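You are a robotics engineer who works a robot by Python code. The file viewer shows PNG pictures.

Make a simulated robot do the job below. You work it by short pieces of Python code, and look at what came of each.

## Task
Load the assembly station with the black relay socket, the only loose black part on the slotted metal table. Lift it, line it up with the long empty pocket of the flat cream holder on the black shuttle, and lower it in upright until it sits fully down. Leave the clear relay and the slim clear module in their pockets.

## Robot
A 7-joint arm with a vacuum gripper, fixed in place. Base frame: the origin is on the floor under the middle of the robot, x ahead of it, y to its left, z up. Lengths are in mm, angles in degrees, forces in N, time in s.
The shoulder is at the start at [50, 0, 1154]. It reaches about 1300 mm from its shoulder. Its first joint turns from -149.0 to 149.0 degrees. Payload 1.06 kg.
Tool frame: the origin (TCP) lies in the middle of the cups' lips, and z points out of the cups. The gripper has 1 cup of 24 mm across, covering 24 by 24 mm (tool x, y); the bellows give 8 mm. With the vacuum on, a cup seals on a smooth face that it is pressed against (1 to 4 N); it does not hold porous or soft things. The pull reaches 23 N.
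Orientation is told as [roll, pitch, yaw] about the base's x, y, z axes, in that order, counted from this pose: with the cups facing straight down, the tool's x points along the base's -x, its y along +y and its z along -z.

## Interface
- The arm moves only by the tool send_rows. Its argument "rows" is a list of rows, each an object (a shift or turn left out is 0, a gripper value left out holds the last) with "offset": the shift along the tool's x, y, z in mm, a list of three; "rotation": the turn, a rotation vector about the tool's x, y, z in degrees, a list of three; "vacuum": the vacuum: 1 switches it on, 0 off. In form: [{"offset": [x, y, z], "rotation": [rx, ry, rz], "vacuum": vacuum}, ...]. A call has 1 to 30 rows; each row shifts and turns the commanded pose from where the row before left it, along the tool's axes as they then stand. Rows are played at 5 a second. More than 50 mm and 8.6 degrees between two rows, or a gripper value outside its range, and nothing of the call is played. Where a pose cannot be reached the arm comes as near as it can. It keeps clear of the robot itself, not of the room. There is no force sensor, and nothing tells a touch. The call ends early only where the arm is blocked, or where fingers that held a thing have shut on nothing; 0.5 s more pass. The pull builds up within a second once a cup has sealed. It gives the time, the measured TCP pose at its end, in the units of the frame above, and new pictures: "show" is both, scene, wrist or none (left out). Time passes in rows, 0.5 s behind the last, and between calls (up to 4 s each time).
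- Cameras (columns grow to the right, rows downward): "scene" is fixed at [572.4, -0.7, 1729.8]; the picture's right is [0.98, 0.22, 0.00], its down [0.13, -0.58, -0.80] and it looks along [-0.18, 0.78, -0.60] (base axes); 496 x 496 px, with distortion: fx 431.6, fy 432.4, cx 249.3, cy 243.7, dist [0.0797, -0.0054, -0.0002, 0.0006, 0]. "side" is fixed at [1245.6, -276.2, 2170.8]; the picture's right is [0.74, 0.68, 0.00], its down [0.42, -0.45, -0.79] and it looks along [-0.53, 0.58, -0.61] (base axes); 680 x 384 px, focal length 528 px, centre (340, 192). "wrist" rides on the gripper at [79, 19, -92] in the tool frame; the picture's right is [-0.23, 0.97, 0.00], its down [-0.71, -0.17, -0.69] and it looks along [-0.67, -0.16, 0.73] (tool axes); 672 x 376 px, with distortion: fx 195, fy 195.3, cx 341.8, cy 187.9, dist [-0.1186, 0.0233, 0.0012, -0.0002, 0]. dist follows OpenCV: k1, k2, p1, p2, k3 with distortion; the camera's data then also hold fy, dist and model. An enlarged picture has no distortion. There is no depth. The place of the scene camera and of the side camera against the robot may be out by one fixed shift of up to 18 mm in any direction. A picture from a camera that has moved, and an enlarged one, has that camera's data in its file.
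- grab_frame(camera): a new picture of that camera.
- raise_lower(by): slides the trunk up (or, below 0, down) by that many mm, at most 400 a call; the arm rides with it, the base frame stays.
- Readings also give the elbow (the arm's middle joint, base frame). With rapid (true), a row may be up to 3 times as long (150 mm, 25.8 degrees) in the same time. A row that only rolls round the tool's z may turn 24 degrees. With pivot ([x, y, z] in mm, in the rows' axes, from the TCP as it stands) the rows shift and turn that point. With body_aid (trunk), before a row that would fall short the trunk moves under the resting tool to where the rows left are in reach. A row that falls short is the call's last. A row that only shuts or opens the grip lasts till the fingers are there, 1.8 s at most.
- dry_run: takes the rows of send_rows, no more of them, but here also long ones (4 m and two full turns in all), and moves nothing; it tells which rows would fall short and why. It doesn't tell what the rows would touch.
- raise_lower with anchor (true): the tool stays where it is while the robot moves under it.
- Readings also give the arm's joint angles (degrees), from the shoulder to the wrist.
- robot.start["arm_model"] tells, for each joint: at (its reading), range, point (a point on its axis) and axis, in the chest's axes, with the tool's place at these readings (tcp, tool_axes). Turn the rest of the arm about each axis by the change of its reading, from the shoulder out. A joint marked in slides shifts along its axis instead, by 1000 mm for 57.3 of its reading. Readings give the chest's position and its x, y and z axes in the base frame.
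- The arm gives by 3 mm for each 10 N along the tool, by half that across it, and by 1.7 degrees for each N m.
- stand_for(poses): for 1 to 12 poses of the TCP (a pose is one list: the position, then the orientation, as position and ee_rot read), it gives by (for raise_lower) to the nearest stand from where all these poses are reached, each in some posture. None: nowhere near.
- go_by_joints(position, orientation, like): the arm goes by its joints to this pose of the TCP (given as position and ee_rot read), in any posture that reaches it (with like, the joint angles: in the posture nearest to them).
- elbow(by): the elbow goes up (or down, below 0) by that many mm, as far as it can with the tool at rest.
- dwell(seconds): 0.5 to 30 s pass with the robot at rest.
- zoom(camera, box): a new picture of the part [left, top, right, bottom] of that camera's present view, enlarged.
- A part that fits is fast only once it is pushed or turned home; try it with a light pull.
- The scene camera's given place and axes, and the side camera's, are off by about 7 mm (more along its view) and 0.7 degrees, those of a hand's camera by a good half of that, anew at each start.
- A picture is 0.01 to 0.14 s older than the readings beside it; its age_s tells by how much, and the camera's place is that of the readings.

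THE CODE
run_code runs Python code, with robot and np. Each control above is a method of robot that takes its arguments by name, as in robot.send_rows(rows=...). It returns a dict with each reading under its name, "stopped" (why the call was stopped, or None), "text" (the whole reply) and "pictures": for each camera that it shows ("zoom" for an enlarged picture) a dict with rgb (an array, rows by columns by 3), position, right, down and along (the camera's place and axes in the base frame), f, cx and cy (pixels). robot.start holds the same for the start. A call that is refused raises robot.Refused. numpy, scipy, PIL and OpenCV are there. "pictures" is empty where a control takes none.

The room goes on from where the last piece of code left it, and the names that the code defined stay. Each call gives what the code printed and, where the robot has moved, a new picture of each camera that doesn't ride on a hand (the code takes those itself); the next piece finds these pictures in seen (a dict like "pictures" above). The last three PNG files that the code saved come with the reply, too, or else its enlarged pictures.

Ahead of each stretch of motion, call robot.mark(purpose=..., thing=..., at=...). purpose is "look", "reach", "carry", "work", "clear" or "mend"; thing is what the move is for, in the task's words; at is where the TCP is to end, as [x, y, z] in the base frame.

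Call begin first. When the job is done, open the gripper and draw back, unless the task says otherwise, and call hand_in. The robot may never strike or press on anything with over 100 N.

Request:
begin()

```text
The code runs in /workdir/runs/start0.
clock: 0.0
position: [-95.0, 935.2, 1278.2]
ee_rot: [0.0, 0.1, -0.1]
joint angles: [-98.8, 108.5, 14.8, 14.8, 0.0, -108.5, 98.8]
elbow: [-80.3, 842.3, 1441.2]
trunk travel left (down, up): [-649.0, 61.0]
chest position: [-0.4, 0.1, 1155.2]
chest axes: [[1.0, 0.0004, 0.0], [-0.0004, 1.0, -0.0002], [0.0, 0.0002, 1.0]]
at 0 s; pictures: scene, side
```

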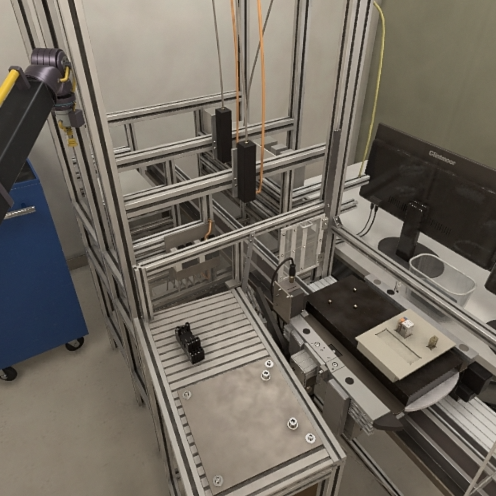

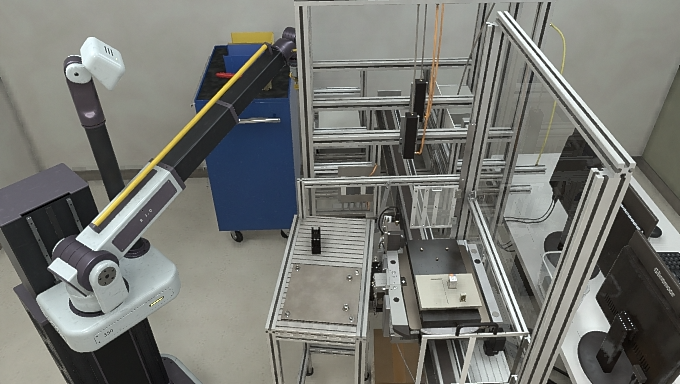

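```python
import json, cv2
from PIL import Image
s=robot.start
for k,v in s.items():
    if k!='pictures': print(k, v)
for k,v in s['pictures'].items():
    print(k,{a:b for a,b in v.items() if a!='rgb'}, v['rgb'].shape)
z1=robot.zoom(camera='scene',box=[150,300,233,383])
z2=robot.zoom(camera='scene',box=[350,290,460,400])
z3=robot.zoom(camera='side',box=[285,210,349,274])
print(z1['text'])
for z in (z1,z2,z3):
    v=z['pictures']['zoom'];print({a:b for a,b in v.items() if a!='rgb'}, v['rgb'].shape)
```

```text
stopped None
text clock: 0.0
position: [-95.0, 935.2, 1278.2]
ee_rot: [0.0, 0.1, -0.1]
joint angles: [-98.8, 108.5, 14.8, 14.8, 0.0, -108.5, 98.8]
elbow: [-80.3, 842.3, 1441.2]
trunk travel left (down, up): [-649.0, 61.0]
chest position: [-0.4, 0.1, 1155.2]
chest axes: [[1.0, 0.0004, 0.0], [-0.0004, 1.0, -0.0002], [0.0, 0.0002, 1.0]]
clock 0.0
position [-95.0, 935.2, 1278.2]
ee_rot [0.0, 0.1, -0.1]
joint angles [-98.8, 108.5, 14.8, 14.8, 0.0, -108.5, 98.8]
elbow [-80.3, 842.3, 1441.2]
trunk travel left (down, up) [-649.0, 61.0]
chest position [-0.4, 0.1, 1155.2]
chest axes [[1.0, 0.0004, 0.0], [-0.0004, 1.0, -0.0002], [0.0, 0.0002, 1.0]]
arm_model {'at': [-98.78, 108.53, 14.82, 14.82, 0.0, -108.54, 98.76], 'range': [[-147.0, 147.0], [38.0, 138.0], [0.0, 18.0], [0.0, 18.0], [-164.0, 164.0], [-115.0, 115.0], [-172.0, 172.0]], 'point': [[50.0, -0.2, -129.9], [50.0, -0.3, 0.1], [-39.5, 579.4, 196.9], [-79.8, 840.4, 285.5], [-79.8, 840.4, 285.5], [-94.3, 934.1, 317.3], [-94.3, 934.1, 252.3]], 'axis': [[0.0, 0.0002, -1.0], [0.9883, 0.1526, 0.0], [-0.1447, 0.9369, 0.3181], [-0.1447, 0.9369, 0.3181], [-0.1447, 0.9369, 0.3181], [0.9883, 0.1526, 0.0], [0.0, 0.0002, -1.0]], 'slides': [False, False, True, True, False, False, False], 'tcp': [-94.3, 934.2, 124.3], 'tool_axes':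 [[-1.0, -0.0004, 0.0], [-0.0004, 1.0, 0.0002], [0.0, 0.0002, -1.0]]}
scene {'position': array([ 5.7240e+02, -7.0000e-01,  1.7298e+03]), 'right': array([0.9754, 0.2203, 0.    ]), 'down': array([ 0.1321, -0.585 , -0.8002]), 'along': array([-0.1763,  0.7806, -0.5997]), 'f': 431.6, 'cx': 249.3, 'cy': 243.7, 'fy': 432.4, 'dist': array([ 0.0797, -0.0054, -0.0002,  0.0006,  0.    ]), 'model': 'radial', 'age_s': 0.036} (496, 496, 3)
wrist {'position': array([-173.9,  953.5, 1369.3]), 'right': array([ 2.334e-01,  9.723e-01, -3.000e-04]), 'down': array([ 0.7084, -0.1698,  0.6851]), 'along': array([ 0.6661, -0.1602, -0.7284]), 'f': 195.0, 'cx': 341.8, 'cy': 187.9, 'fy': 195.3, 'dist': array([-0.1186,  0.0233,  0.0012, -0.0002,  0.    ]), 'model': 'radial', 'age_s': 0.022} (376, 672, 3)
side {'position': array([1245.6, -276.2, 2170.8]), 'right': array([0.7361, 0.6768, 0.    ]), 'down': array([ 0.4162, -0.4527, -0.7885]), 'along': array([-0.5337,  0.5805, -0.615 ]), 'f': 527.5, 'cx': 340.0, 'cy': 192.0, 'age_s': 0.022} (384, 680, 3)
6.00 times; it has an f, cx and cy of its own
{'position': array([ 5.7240e+02, -7.0000e-01,  1.7298e+03]), 'right': array([0.9754, 0.2203, 0.    ]), 'down': array([ 0.1321, -0.585 , -0.8002]), 'along': array([-0.1763,  0.7806, -0.5997]), 'f': 2590.2, 'cx': 592.9, 'cy': -333.9, 'age_s': 0.036} (496, 496, 3)
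{'position': array([ 5.7240e+02, -7.0000e-01,  1.7298e+03]), 'right': array([0.9754, 0.2203, 0.    ]), 'down': array([ 0.1321, -0.585 , -0.8002]), 'along': array([-0.1763,  0.7806, -0.5997]), 'f': 1974.1, 'cx': -451.5, 'cy': -207.6, 'age_s': 0.036} (496, 496, 3)
{'position': array([1245.6, -276.2, 2170.8]), 'right': array([0.7361, 0.6768, 0.    ]), 'down': array([ 0.4162, -0.4527, -0.7885]), 'along': array([-0.5337,  0.5805, -0.615 ]), 'f': 3165.1, 'cx': 478.0, 'cy': -108.0, 'age_s': 0.022} (384, 680, 3)
at 0 s; pictures: 002_zoom.png, 003_zoom.png, 004_zoom.png
```

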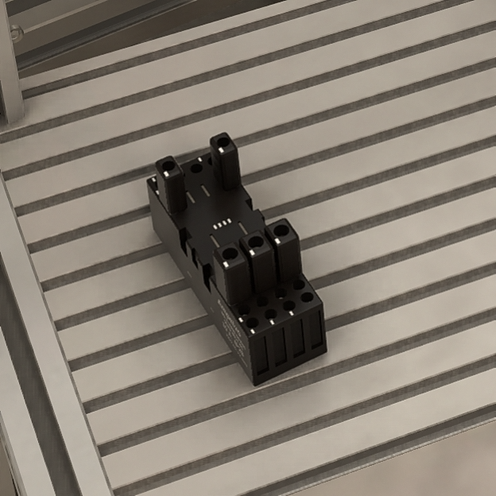

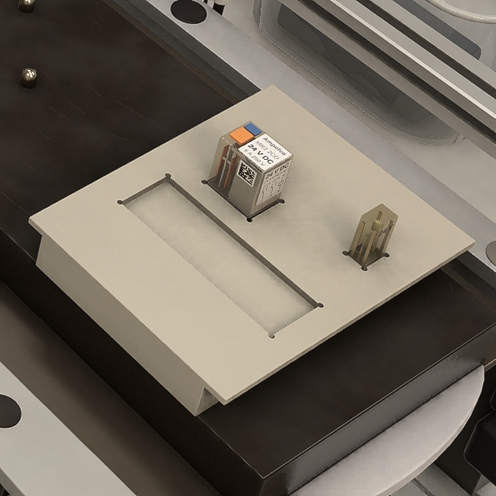

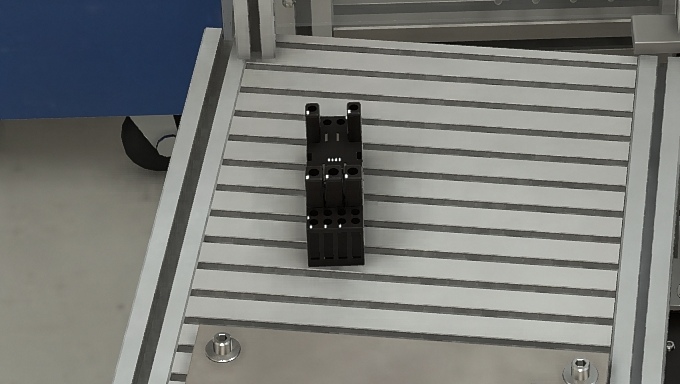

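```python
def save(p,name,scale=1):
    im=p['rgb'] if isinstance(p,dict) else p
    im=np.asarray(im).astype(np.uint8)
    if scale!=1: im=cv2.resize(im,None,fx=scale,fy=scale,interpolation=cv2.INTER_CUBIC)
    Image.fromarray(im).save(name)
def Z(cam,box): return robot.zoom(camera=cam,box=box)['pictures']['zoom']
sc_sock=z1['pictures']['zoom']; sc_hold=z2['pictures']['zoom']; sd_sock=z3['pictures']['zoom']
sd_hold=Z('side',[395,258,508,322])
save(sd_hold,'a.png',2)
save(s['pictures']['wrist'],'b.png',2)
g=Z('scene',[10,40,130,160])
save(g,'c.png',2)
```

```text
at 0 s; pictures: a.png, b.png, c.png
```

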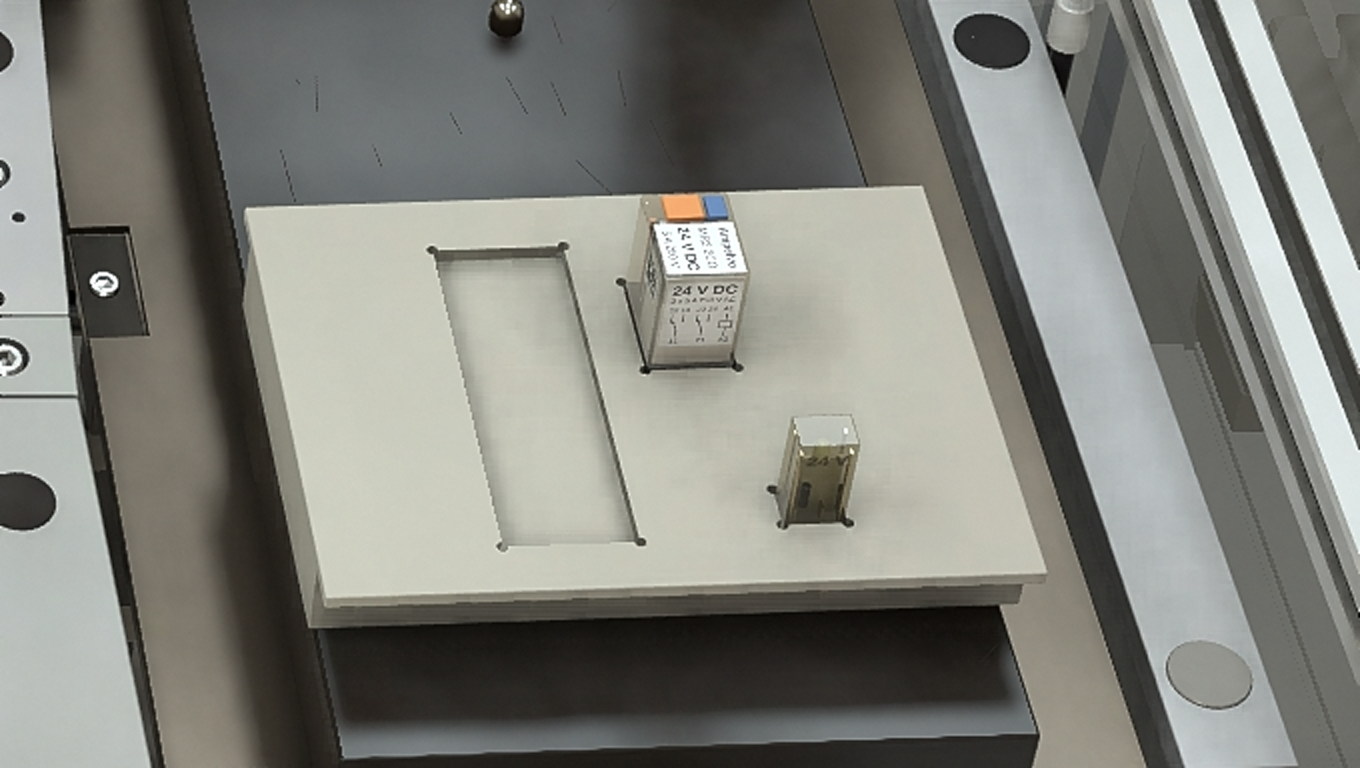

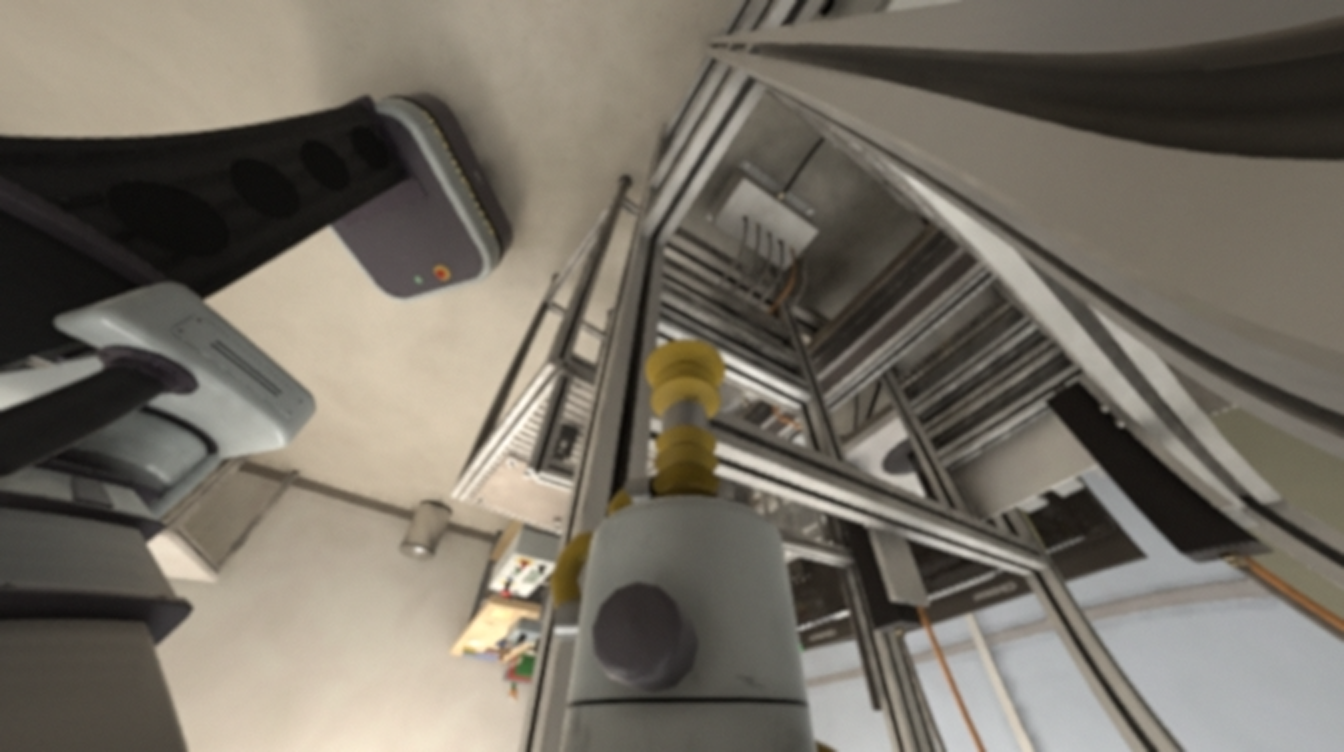

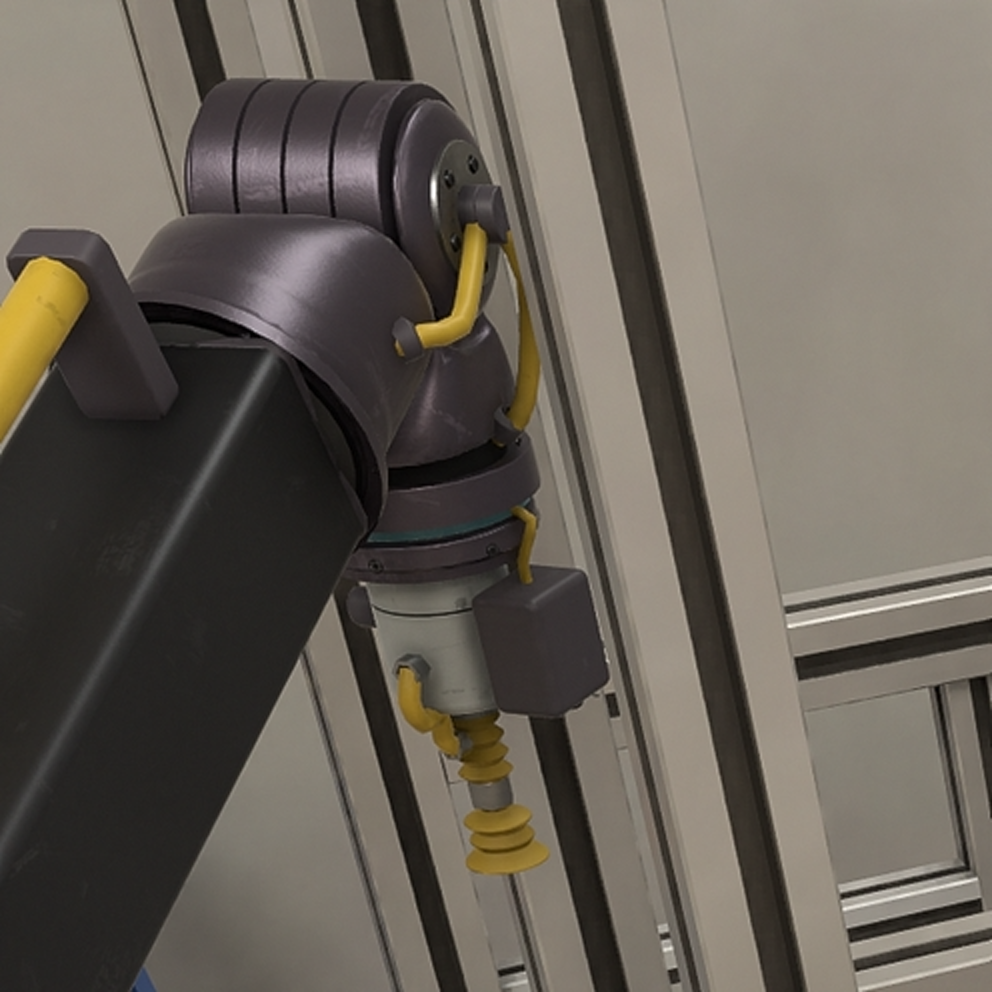

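```python
def ray(p,uv):
    u,v=uv
    fy=p.get('fy',p['f'])
    if 'dist' in p and p['dist'] is not None:
        K=np.array([[p['f'],0,p['cx']],[0,fy,p['cy']],[0,0,1.]])
        xy=cv2.undistortPointsIter(np.array([[[u,v]]],float),K,np.array(p['dist'],float),None,None,(cv2.TERM_CRITERIA_COUNT|cv2.TERM_CRITERIA_EPS,100,1e-10))[0,0]
    else: xy=np.array([(u-p['cx'])/p['f'],(v-p['cy'])/fy])
    d=np.array(p['along'])+xy[0]*np.array(p['right'])+xy[1]*np.array(p['down'])
    return np.array(p['position'],float),d/np.linalg.norm(d)
def proj(p,X):
    X=np.atleast_2d(X).astype(float)-np.array(p['position'])
    c=np.stack([X@p['right'],X@p['down'],X@p['along']],1)
    x=c[:,0]/c[:,2];y=c[:,1]/c[:,2]
    if 'dist' in p and p['dist'] is not None:
        k1,k2,p1,p2,k3=p['dist'];r2=x*x+y*y;g=1+k1*r2+k2*r2**2+k3*r2**3
        x,y=x*g+2*p1*x*y+p2*(r2+2*x*x),y*g+p1*(r2+2*y*y)+2*p2*x*y
    return np.stack([p['cx']+p['f']*x,p['cy']+p.get('fy',p['f'])*y],1)
def tri(*obs):
    A=np.zeros((3,3));b=np.zeros(3);R=[]
    for p,uv in obs:
        o,d=ray(p,uv);M=np.eye(3)-np.outer(d,d);A+=M;b+=M@o;R.append((o,M))
    X=np.linalg.solve(A,b)
    return X,[round(float(np.linalg.norm(M@(X-o))),1) for o,M in R]
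def onz(p,uv,z):
    o,d=ray(p,uv);return o+d*(z-o[2])/d[2]
np.set_printoptions(precision=2,suppress=True)
pairs={'pk FL':((120.5,202),(432,250)),'pk FR':((168,177),(564,246)),'pk NR':((320,305),(641,541)),'pk NL':((273,336),(502,546)),
'pl FL':((29,218),(245,209)),'pl FR':((273,85),(922,186)),'pl NR':((475,240),(1046,574)),'pl NL':((224,400),(325,599))}
for k,(a,b) in pairs.items(): print(k,tri((sc_hold,a),(sd_hold,(b[0]/2,b[1]/2))))
pairs={'tFL':((167,163),(312,107)),'tFR':((222,141),(354,106)),'tNL':((230,254),(314,172)),'tNM':((256,241),(333.5,172)),'tNR':((282,229),(353,171)),'bNL':((254,386),(308,267)),'bNR':((327,350),(364,265))}
for k,(a,b) in pairs.items(): print(k,tri((sc_sock,a),(sd_sock,b)))
save(sc_sock['rgb'][110:410,110:370],'a.png',4)
save(sd_sock['rgb'][80:290,260:410],'b.png',5)
save(s['pictures']['side'],'c.png',2)
```

```text
pk FL (array([704.15, 717.61, 975.22]), [4.2, 4.2])
pk FR (array([727.9 , 741.34, 974.49]), [4.7, 4.7])
pk NR (array([796.01, 672.32, 976.37]), [4.6, 4.6])
pk NL (array([772.71, 647.37, 977.83]), [4.5, 4.5])
pl FL (array([659.99, 698.62, 973.31]), [4.2, 4.2])
pl FR (array([784.04, 820.22, 975.02]), [4.7, 4.7])
pl NR (array([873.27, 729.57, 976.72]), [4.3, 4.3])
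pl NL (array([749.48, 607.71, 975.02]), [4.2, 4.2])
tFL (array([243.05, 669.52, 936.14]), [3.2, 3.2])
tFR (array([260.84, 686.18, 936.29]), [3.5, 3.5])
tNL (array([284.37, 629.32, 937.79]), [3.6, 3.6])
tNM (array([292.3 , 637.33, 937.76]), [3.2, 3.2])
tNR (array([300.7 , 644.62, 938.79]), [3.3, 3.3])
bNL (array([297.19, 608.81, 885.91]), [3.8, 3.8])
bNR (array([320.48, 631.06, 887.03]), [3.7, 3.7])
at 0 s; pictures: a.png, b.png, c.png
```

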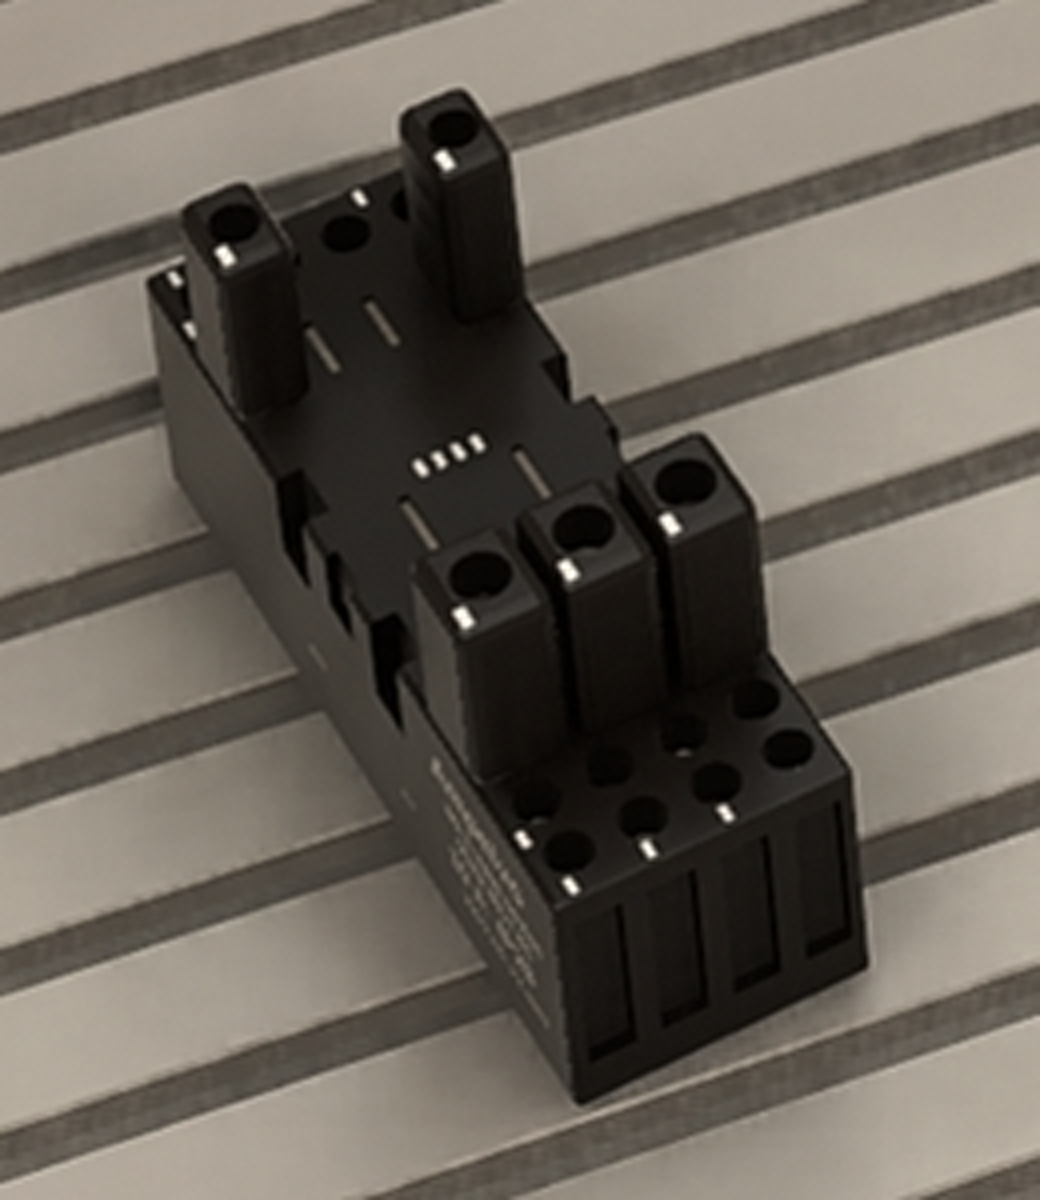

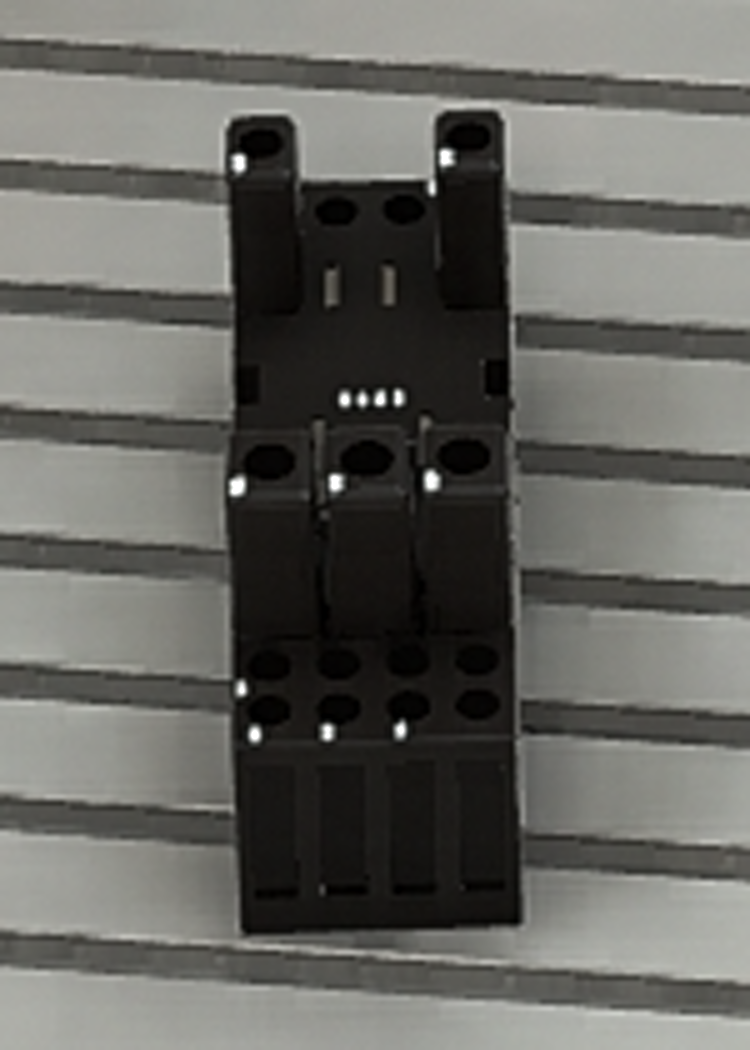

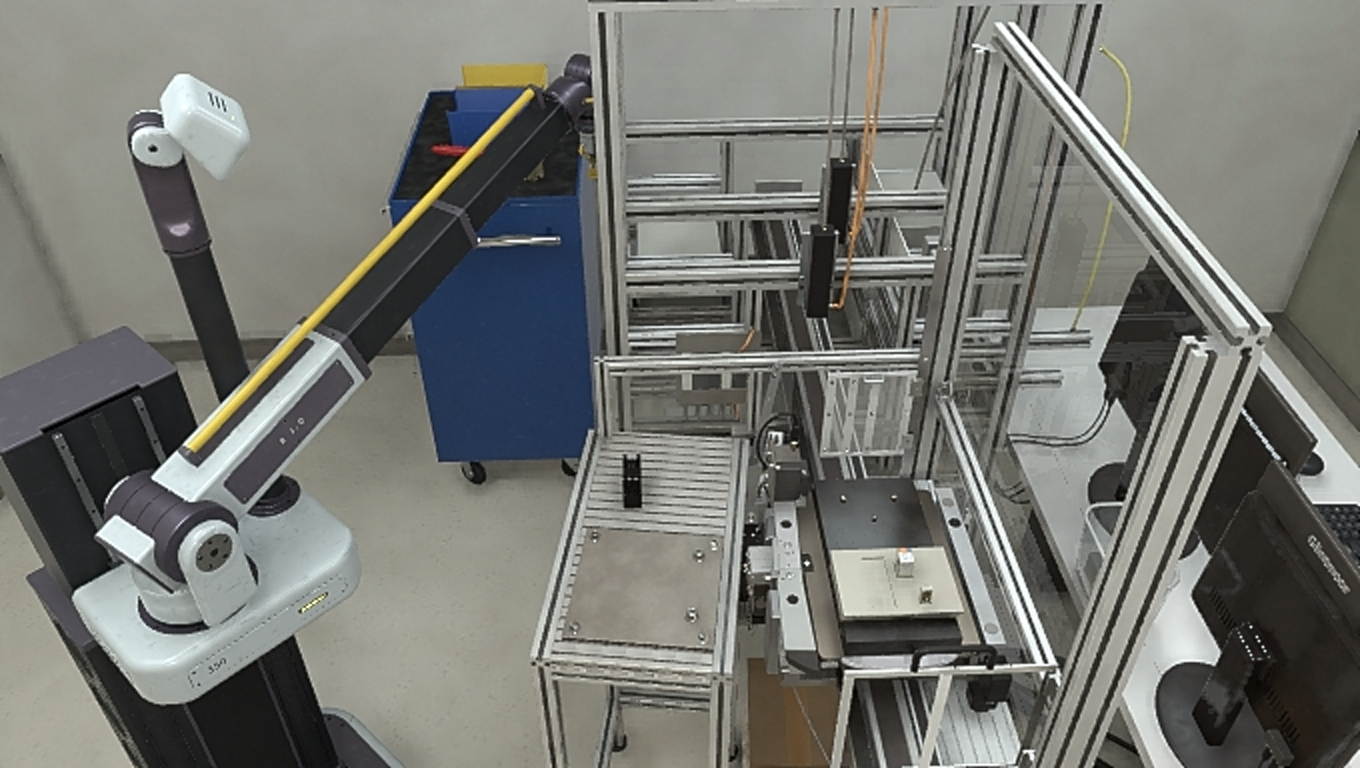

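```python
A1=Z('scene',[90,160,350,420]); save(A1,'a.png',2)
A2=Z('side',[270,130,500,260]); save(A2,'b.png',2)
A3=Z('side',[220,0,400,102]); save(A3,'c.png',2)
```

```text
at 0 s; pictures: a.png, b.png, c.png
```

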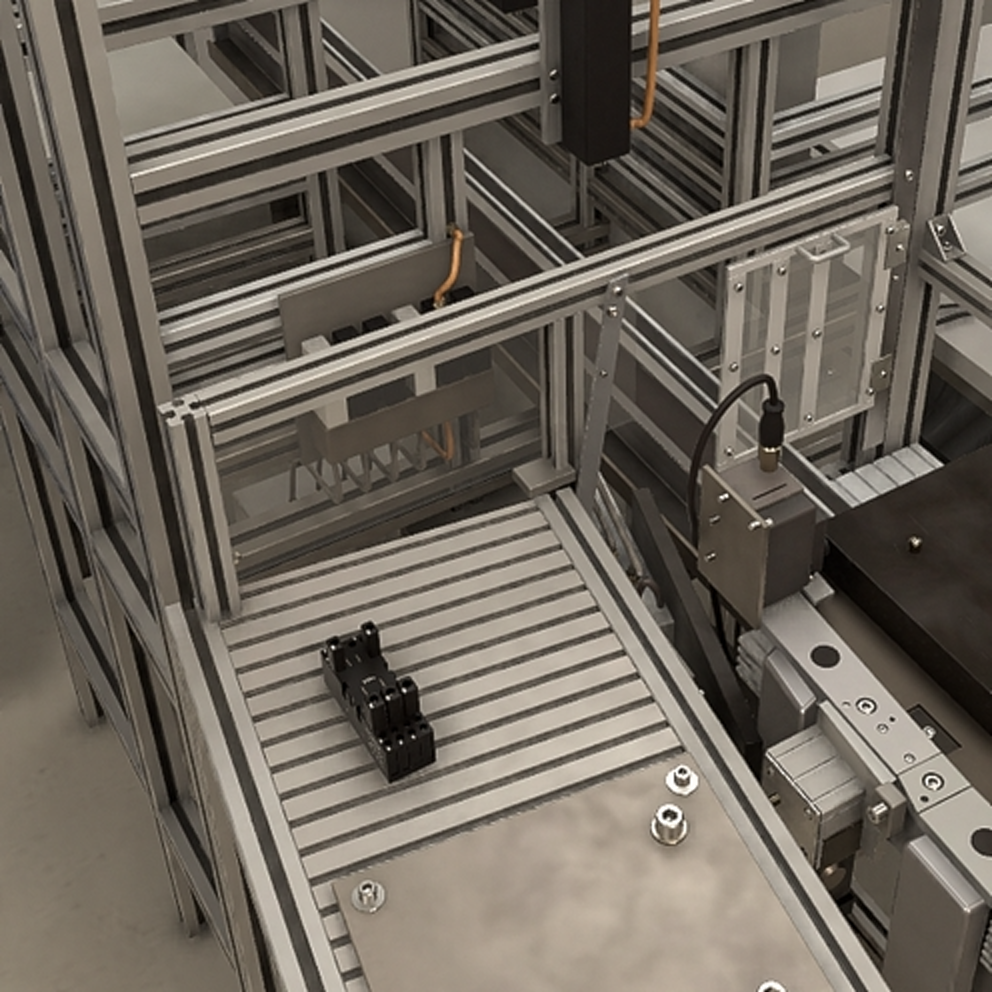

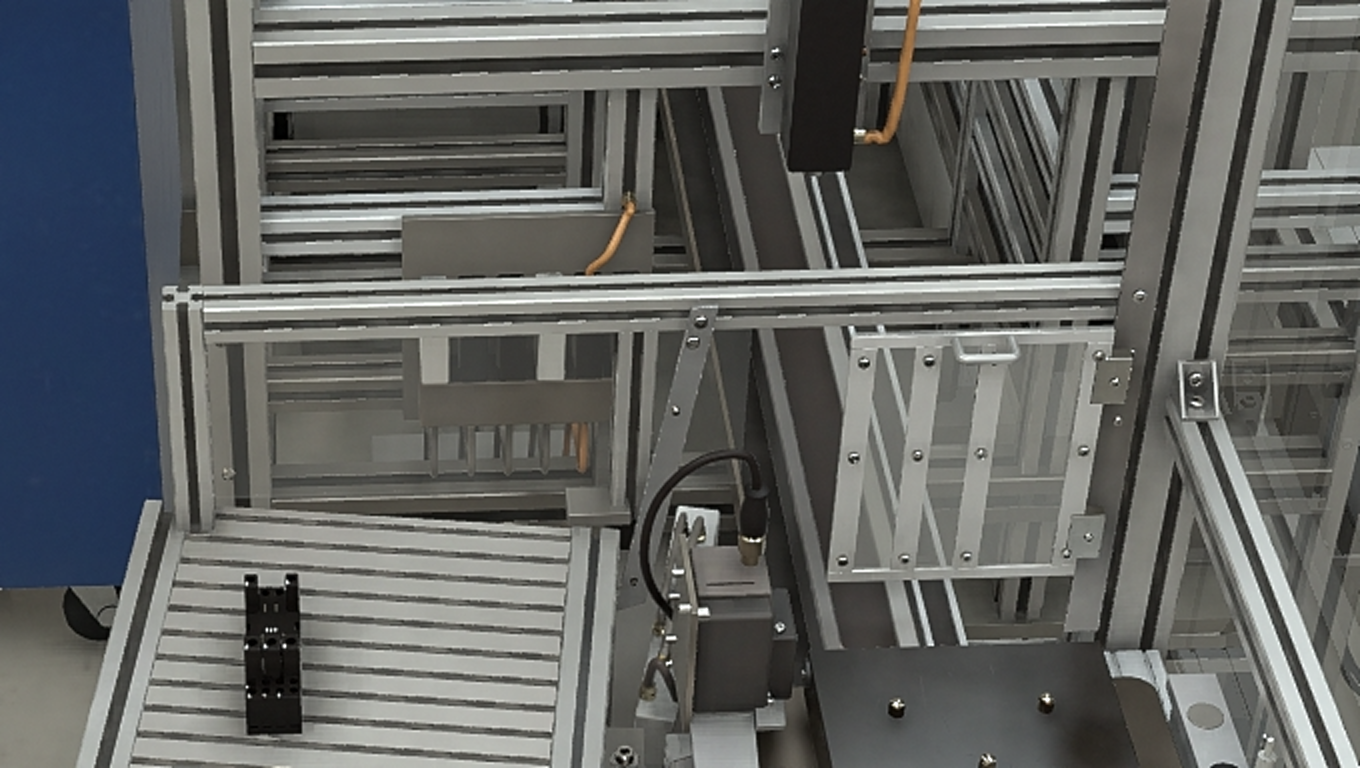

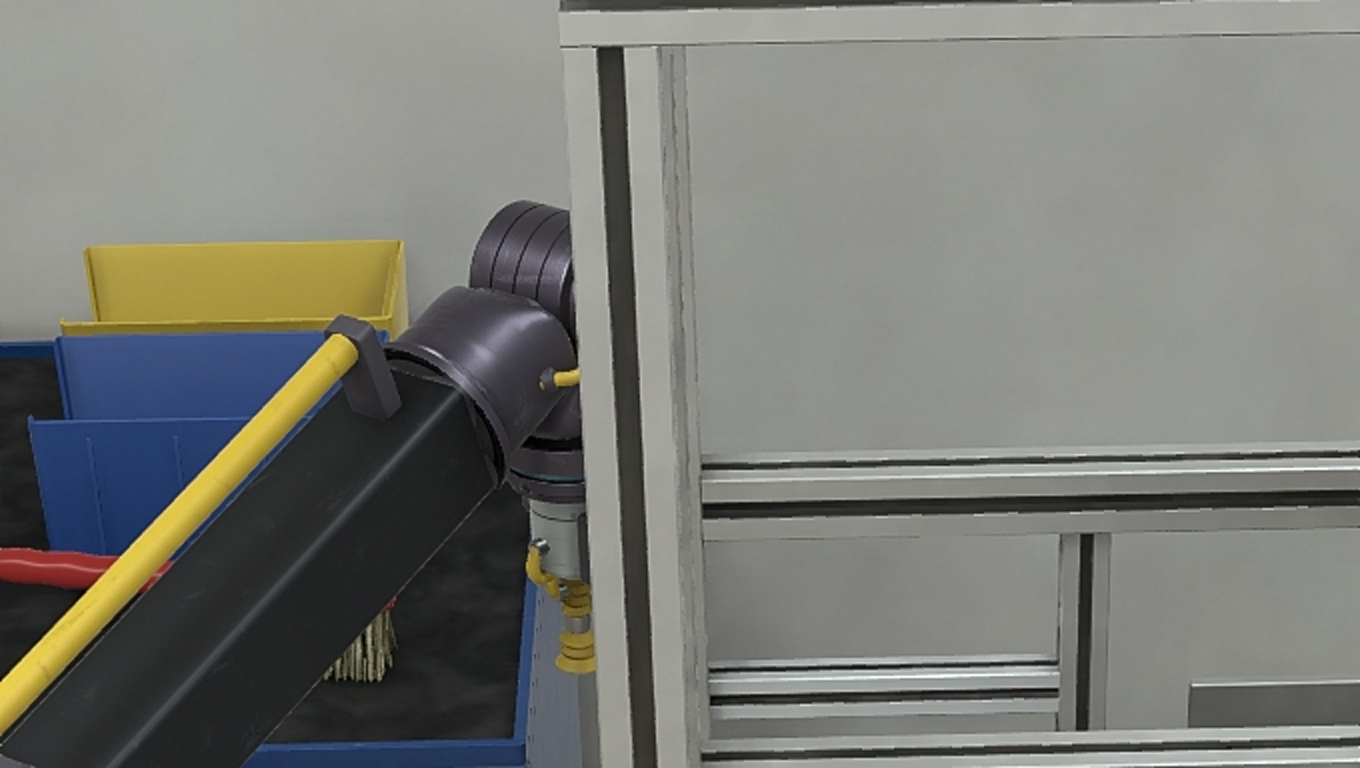

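```python
def uw(X): return np.array([(X[0]+X[1])/2**.5,(-X[0]+X[1])/2**.5,X[2]])
h=lambda a:(a[0]/2,a[1]/2)
P={'short post top':((181,408),(182,294)),'bar screw':((619,290),(701,321)),'bar screw2':((613,311),(693,342)),'r screw':((909,175),(1139,295)),
'cyl bottom':((588,166),(789,171)),'cyl screw':((553,98),(775,82)),'sensor plug':((769,460),(752,550)),'pin':((915,543),(896,706)),'plate screw':((757,525),(686,610)),
'bar2 left top':((131,180),(254,46)),'tbl corner':((167,606),(147,501)),'door screw':((739,287),(864,362)),'door screw b':((809,418),(967,557))}
for k,(a,b) in P.items():
    X,e=tri((A1,h(a)),(A2,h(b)));print(k,X,uw(X),e)
X,e=tri((g,h((508,858))),(A3,h((579,663))));print('cup',X,e)
print(proj(g,s['position'])*2,proj(A3,s['position'])*2)
# tall post : vertical planes
S=s['pictures']['scene'];D=s['pictures']['side']
def vint(o1,o2):
    a,d=ray(*o1);b,e=ray(*o2)
    t=np.linalg.solve(np.array([d[:2],-e[:2]]).T,(b-a)[:2]);return a+d*t[0]
X=vint((g,h((665,10))),(A3,h((660,60))));print('post right edge',X,uw(X))
X=vint((g,h((520,10))),(A3,h((564,60))));print('post near corner',X,uw(X))
for k,a,b in [('tbl near right corner',(345,460),(735/2,676/2))]:
    X,e=tri((S,a),(D,b));print(k,X,uw(X),e)
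save(S,'a.png',2)
```

```text
short post top [ 130.21  731.13 1056.  ] [ 609.06  424.92 1056.  ] [2.0, 2.0]
bar screw [ 371.79  925.69 1050.47] [ 917.46  391.67 1050.47] [2.5, 2.5]
bar screw2 [ 367.73  924.57 1032.77] [ 913.79  393.75 1032.77] [2.9, 2.9]
r screw [ 558.18 1107.07 1062.49] [1177.51  388.13 1062.49] [3.9, 3.9]
cyl bottom [ 308.97 1096.   1042.63] [ 993.46  556.52 1042.63] [3.2, 3.2]
cyl screw [ 275.08 1121.05 1084.65] [ 987.22  598.19 1084.65] [2.0, 2.0]
sensor plug [ 495.99  817.43 1011.59] [ 928.73  227.29 1011.59] [4.0, 4.0]
pin [596.63 823.94 951.99] [1004.5   160.73  951.99] [4.0, 4.0]
plate screw [ 497.54  756.79 1009.15] [ 886.94  183.31 1009.15] [3.1, 3.1]
bar2 left top [  22.24  903.29 1105.56] [ 654.44  623.   1105.56] [1.5, 1.5]
tbl corner [ 94.93 722.02 878.14] [577.67 443.42 878.14] [2.6, 2.6]
door screw [ 448.14  988.23 1022.66] [1015.67  381.9  1022.66] [3.5, 3.5]
door screw b [ 504.54 1043.16  863.89] [1094.39  380.87  863.89] [4.6, 4.6]
cup [-143.11  984.34 1227.8 ] [0.7, 0.7]
[[526.34 786.21]] [[568.82 633.04]]
post right edge [  32.63  890.05 1515.53] [ 652.43  606.29 1515.53]
post near corner [  19.59  847.3  1523.95] [ 612.99  585.28 1523.95]
tbl near right corner [658.7  472.93 881.44] [ 800.19 -131.36  881.44] [8.5, 8.5]
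at 0 s; pictures: a.png
```

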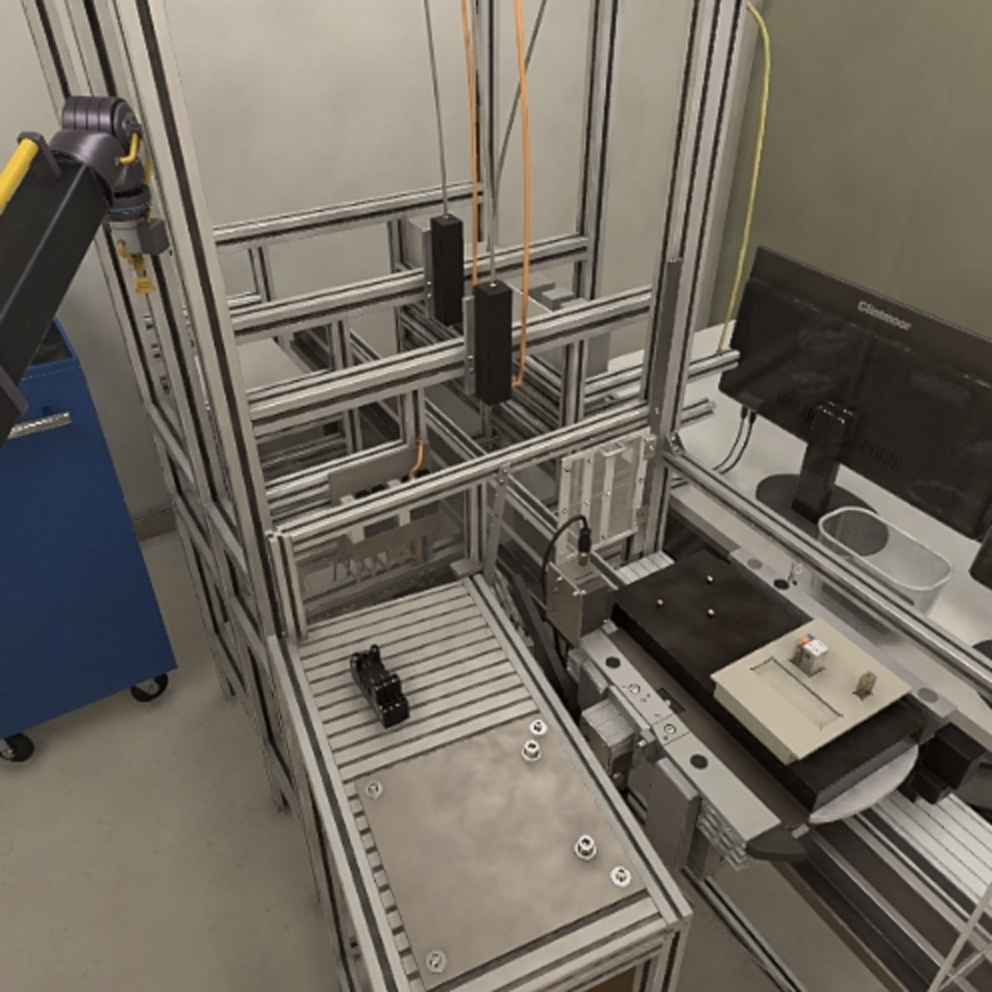

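```python
from scipy.spatial.transform import Rotation as Rot
from scipy.interpolate import CubicSpline, PchipInterpolator
R0=np.diag([-1.,1,-1])
def RM(e): return Rot.from_euler('xyz',e,degrees=True).as_matrix()@R0
def plan(p0,R_a,wps,R_b,step=38,n=None,rot_span=(0,1)):
    W=np.array([p0]+list(wps),float)
    t=np.r_[0,np.cumsum(np.linalg.norm(np.diff(W,axis=0),axis=1))]
    cs=CubicSpline(t,W,bc_type='natural')
    if n is None: n=int(np.ceil(t[-1]/step))+3
    k=np.arange(n)+.5;r=min(3.,n/2)
    v=np.minimum(1,np.minimum(k,n-k)/r);f=np.cumsum(v)/v.sum()
    rv=Rot.from_matrix(R_a.T@R_b).as_rotvec()
    rows=[];p=W[0];R=R_a;pts=[]
    for fi in f:
        q=cs(fi*t[-1]);a=np.clip((fi-rot_span[0])/(rot_span[1]-rot_span[0]),0,1)
        Rn=R_a@Rot.from_rotvec(rv*a).as_matrix()
        rows.append({'offset':(R.T@(q-p)).tolist(),'rotation':np.degrees(Rot.from_matrix(R.T@Rn).as_rotvec()).tolist()})
        p=q;R=Rn;pts.append(q)
    return rows,np.array(pts)
rows,pts=plan(s['position'],RM(s['ee_rot']),[(-90,820,1270),(-50,700,1250),(60,630,1210),(190,625,1150),(268,652,1065)],RM([0,0,45]),rot_span=(.25,1))
print(len(rows));print(np.c_[pts,np.linalg.norm(pts[:,:2]-[20,850],axis=1),np.linalg.norm(pts[:,:2]-[130,731],axis=1)])
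print(robot.dry_run(rows=rows)['text'])
print(robot.stand_for(poses=[[272,657,905,0,0,45],[750,695,990,0,0,45],[750,695,1100,0,0,45]])['text'])
W0=s['pictures']['wrist']
for uv in [(640,250),(665,250),(590,470),(650,470)]:
    X=vint((g,h((520,10))),(W0,h(uv)));print(uv,X)
```

```text
20
[[ -94.97  928.97 1277.84  139.48  299.67]
 [ -94.84  910.26 1276.74  129.69  287.55]
 [ -94.22  879.02 1274.76  117.85  268.67]
 [ -92.14  841.33 1271.93  112.47  248.03]
 [ -87.71  803.31 1268.29  117.39  229.41]
 [ -79.87  765.71 1263.53  130.69  212.72]
 [ -67.38  730.23 1257.4   148.26  197.38]
 [ -49.01  698.67 1249.6   166.33  181.91]
 [ -24.09  672.43 1240.02  182.96  164.85]
 [   6.11  651.7  1229.    198.79  147.09]
 [  39.9   636.35 1217.03  214.57  130.68]
 [  75.59  626.27 1204.55  230.53  118.02]
 [ 111.61  621.11 1191.28  246.54  111.41]
 [ 146.58  620.29 1176.06  262.28  111.95]
 [ 179.11  623.17 1157.67  277.07  118.49]
 [ 207.93  629.12 1135.01  290.01  128.27]
 [ 233.34  637.36 1108.54  301.21  139.45]
 [ 252.87  645.31 1084.66  310.04  149.8 ]
 [ 264.23  650.32 1069.93  315.47  156.62]
 [ 268.    652.   1065.    317.35  159.01]]
every row is in reach
by: 0.0
(640, 250) [  15.38  853.77 1522.38]
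(665, 250) [ -11.76  895.41 1512.27]
(590, 470) [  21.81  843.91 1524.77]
(650, 470) [ -12.98  897.27 1511.82]
at 0 s; pictures: scene, side
```

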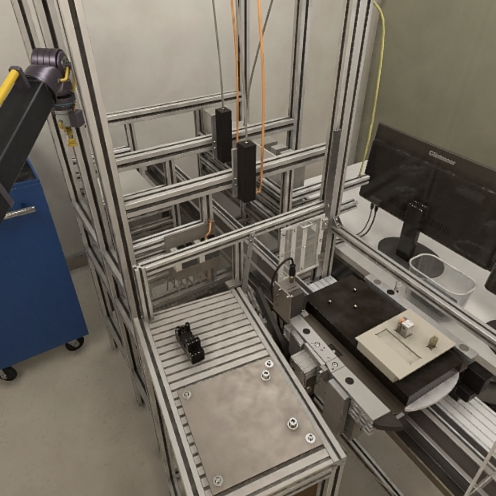

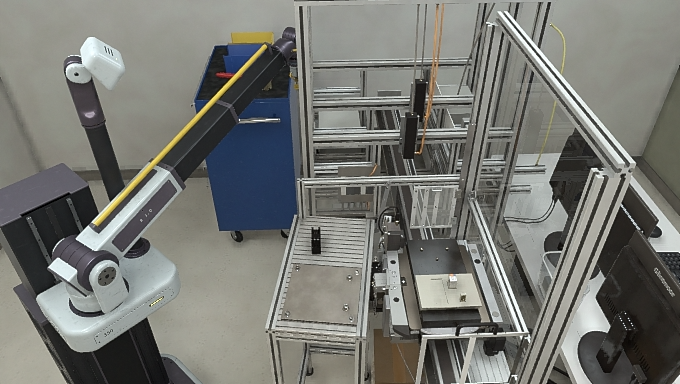

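```python
tgt=(268,652,1050)
rows,pts=plan(s['position'],RM(s['ee_rot']),[(-106,825,1270),(-62,705,1250),(55,632,1208),(190,625,1142),tgt],RM([0,0,45]),rot_span=(.25,1))
print(len(rows),np.linalg.norm(pts[:,:2]-[-12,879],axis=1).min(),max(np.linalg.norm(r['offset']) for r in rows))
robot.mark(purpose='reach',thing='black relay socket',at=[272,657,925])
r1=robot.send_rows(rows=rows,show='wrist')
print(r1['text'])
W1=r1['pictures']['wrist'];save(W1,'a.png',2)
```

```text
21 91.84937045201895 37.70204484581254
clock: 1.2
position: [-102.7, 869.7, 1273.6]
ee_rot: [0.0, 0.1, 0.0]
joint angles: [-100.0, 109.5, 13.1, 13.1, 0.0, -109.5, 99.9]
elbow: [-90.5, 776.4, 1434.5]
out of reach, approached as far as the arm can: row 4 (row 4: the arm would meet the robot's body; short by 27.0 mm and 0.0 degrees)
joints allow a turn about the tool's z of: [70.0, -270.0]
trunk travel left (down, up): [-649.0, 61.0]
chest position: [-0.5, 0.3, 1155.2]
chest axes: [[1.0, -0.0001, 0.0001], [0.0001, 1.0, -0.0004], [-0.0001, 0.0004, 1.0]]
at 1 s; pictures: scene, side, a.png
```

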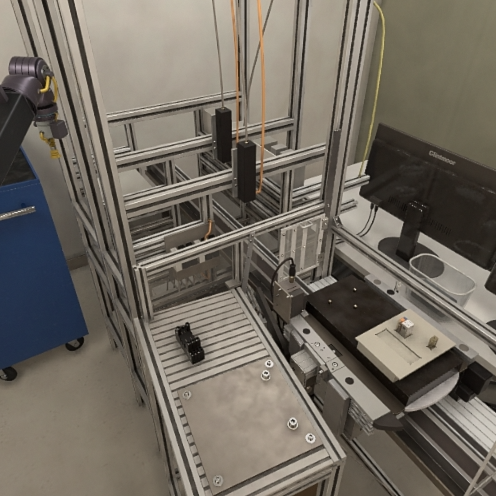

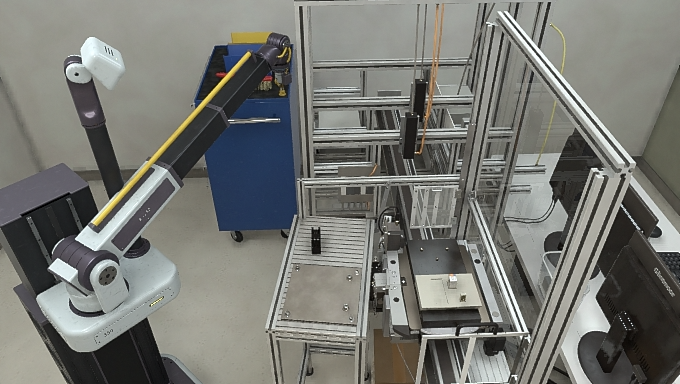

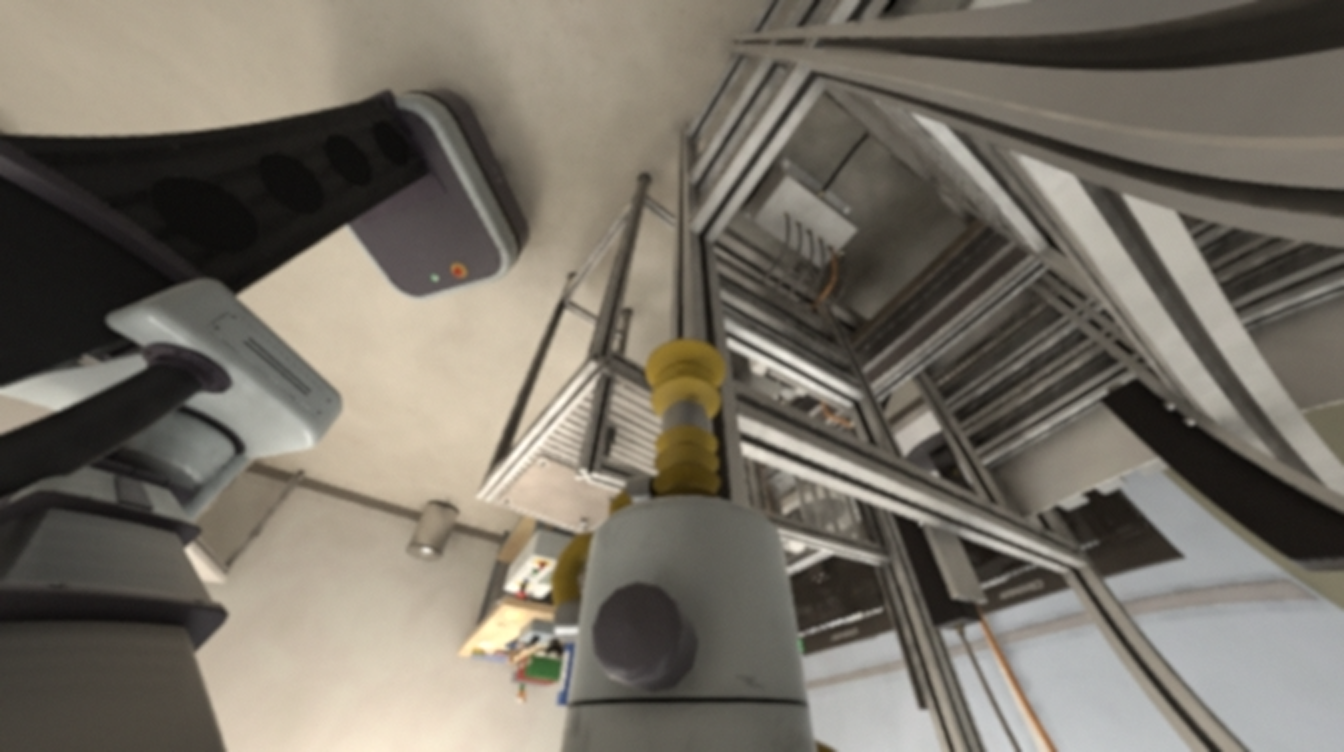

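```python
G1s=Z('scene',[10,105,93,188]);G1d=Z('side',[228,55,341,119])
save(G1s,'a.png',2);save(G1d,'b.png',2)
rows,pts=plan(r1['position'],RM(r1['ee_rot']),[(-84,790,1255),(-48,705,1232),(55,635,1198),(190,625,1140),tgt],RM([0,0,45]),rot_span=(.15,1))
print(len(rows),np.linalg.norm(pts[:,:2]-[-12,879],axis=1).min(),np.linalg.norm(pts[:,:2]-[20,847],axis=1).min(),max(np.linalg.norm(r['offset']) for r in rows))
print(pts)
print(robot.dry_run(rows=rows))
```

```text
19 90.71612014949909 114.84069090934959 37.334119174300106
[[-101.47  863.99 1272.29]
 [ -97.73  846.86 1268.36]
 [ -91.2   818.31 1261.74]
 [ -82.35  784.02 1253.54]
 [ -71.41  750.18 1244.99]
 [ -56.63  718.43 1236.15]
 [ -36.21  690.54 1227.11]
 [ -10.06  667.37 1217.87]
 [  20.41  648.99 1208.33]
 [  53.72  635.41 1198.38]
 [  88.42  626.6  1187.76]
 [ 123.07  622.16 1175.61]
 [ 156.3   621.61 1160.85]
 [ 186.69  624.46 1142.44]
 [ 213.17  630.21 1119.6 ]
 [ 236.4   638.08 1093.19]
 [ 254.22  645.64 1069.48]
 [ 264.57  650.4  1054.89]
 [ 268.    652.   1050.  ]]
{'stopped': None, 'text': 'every row is in reach', 'every row is in reach': '', 'pictures': {}}
at 1 s; pictures: scene, side, a.png, b.png
```

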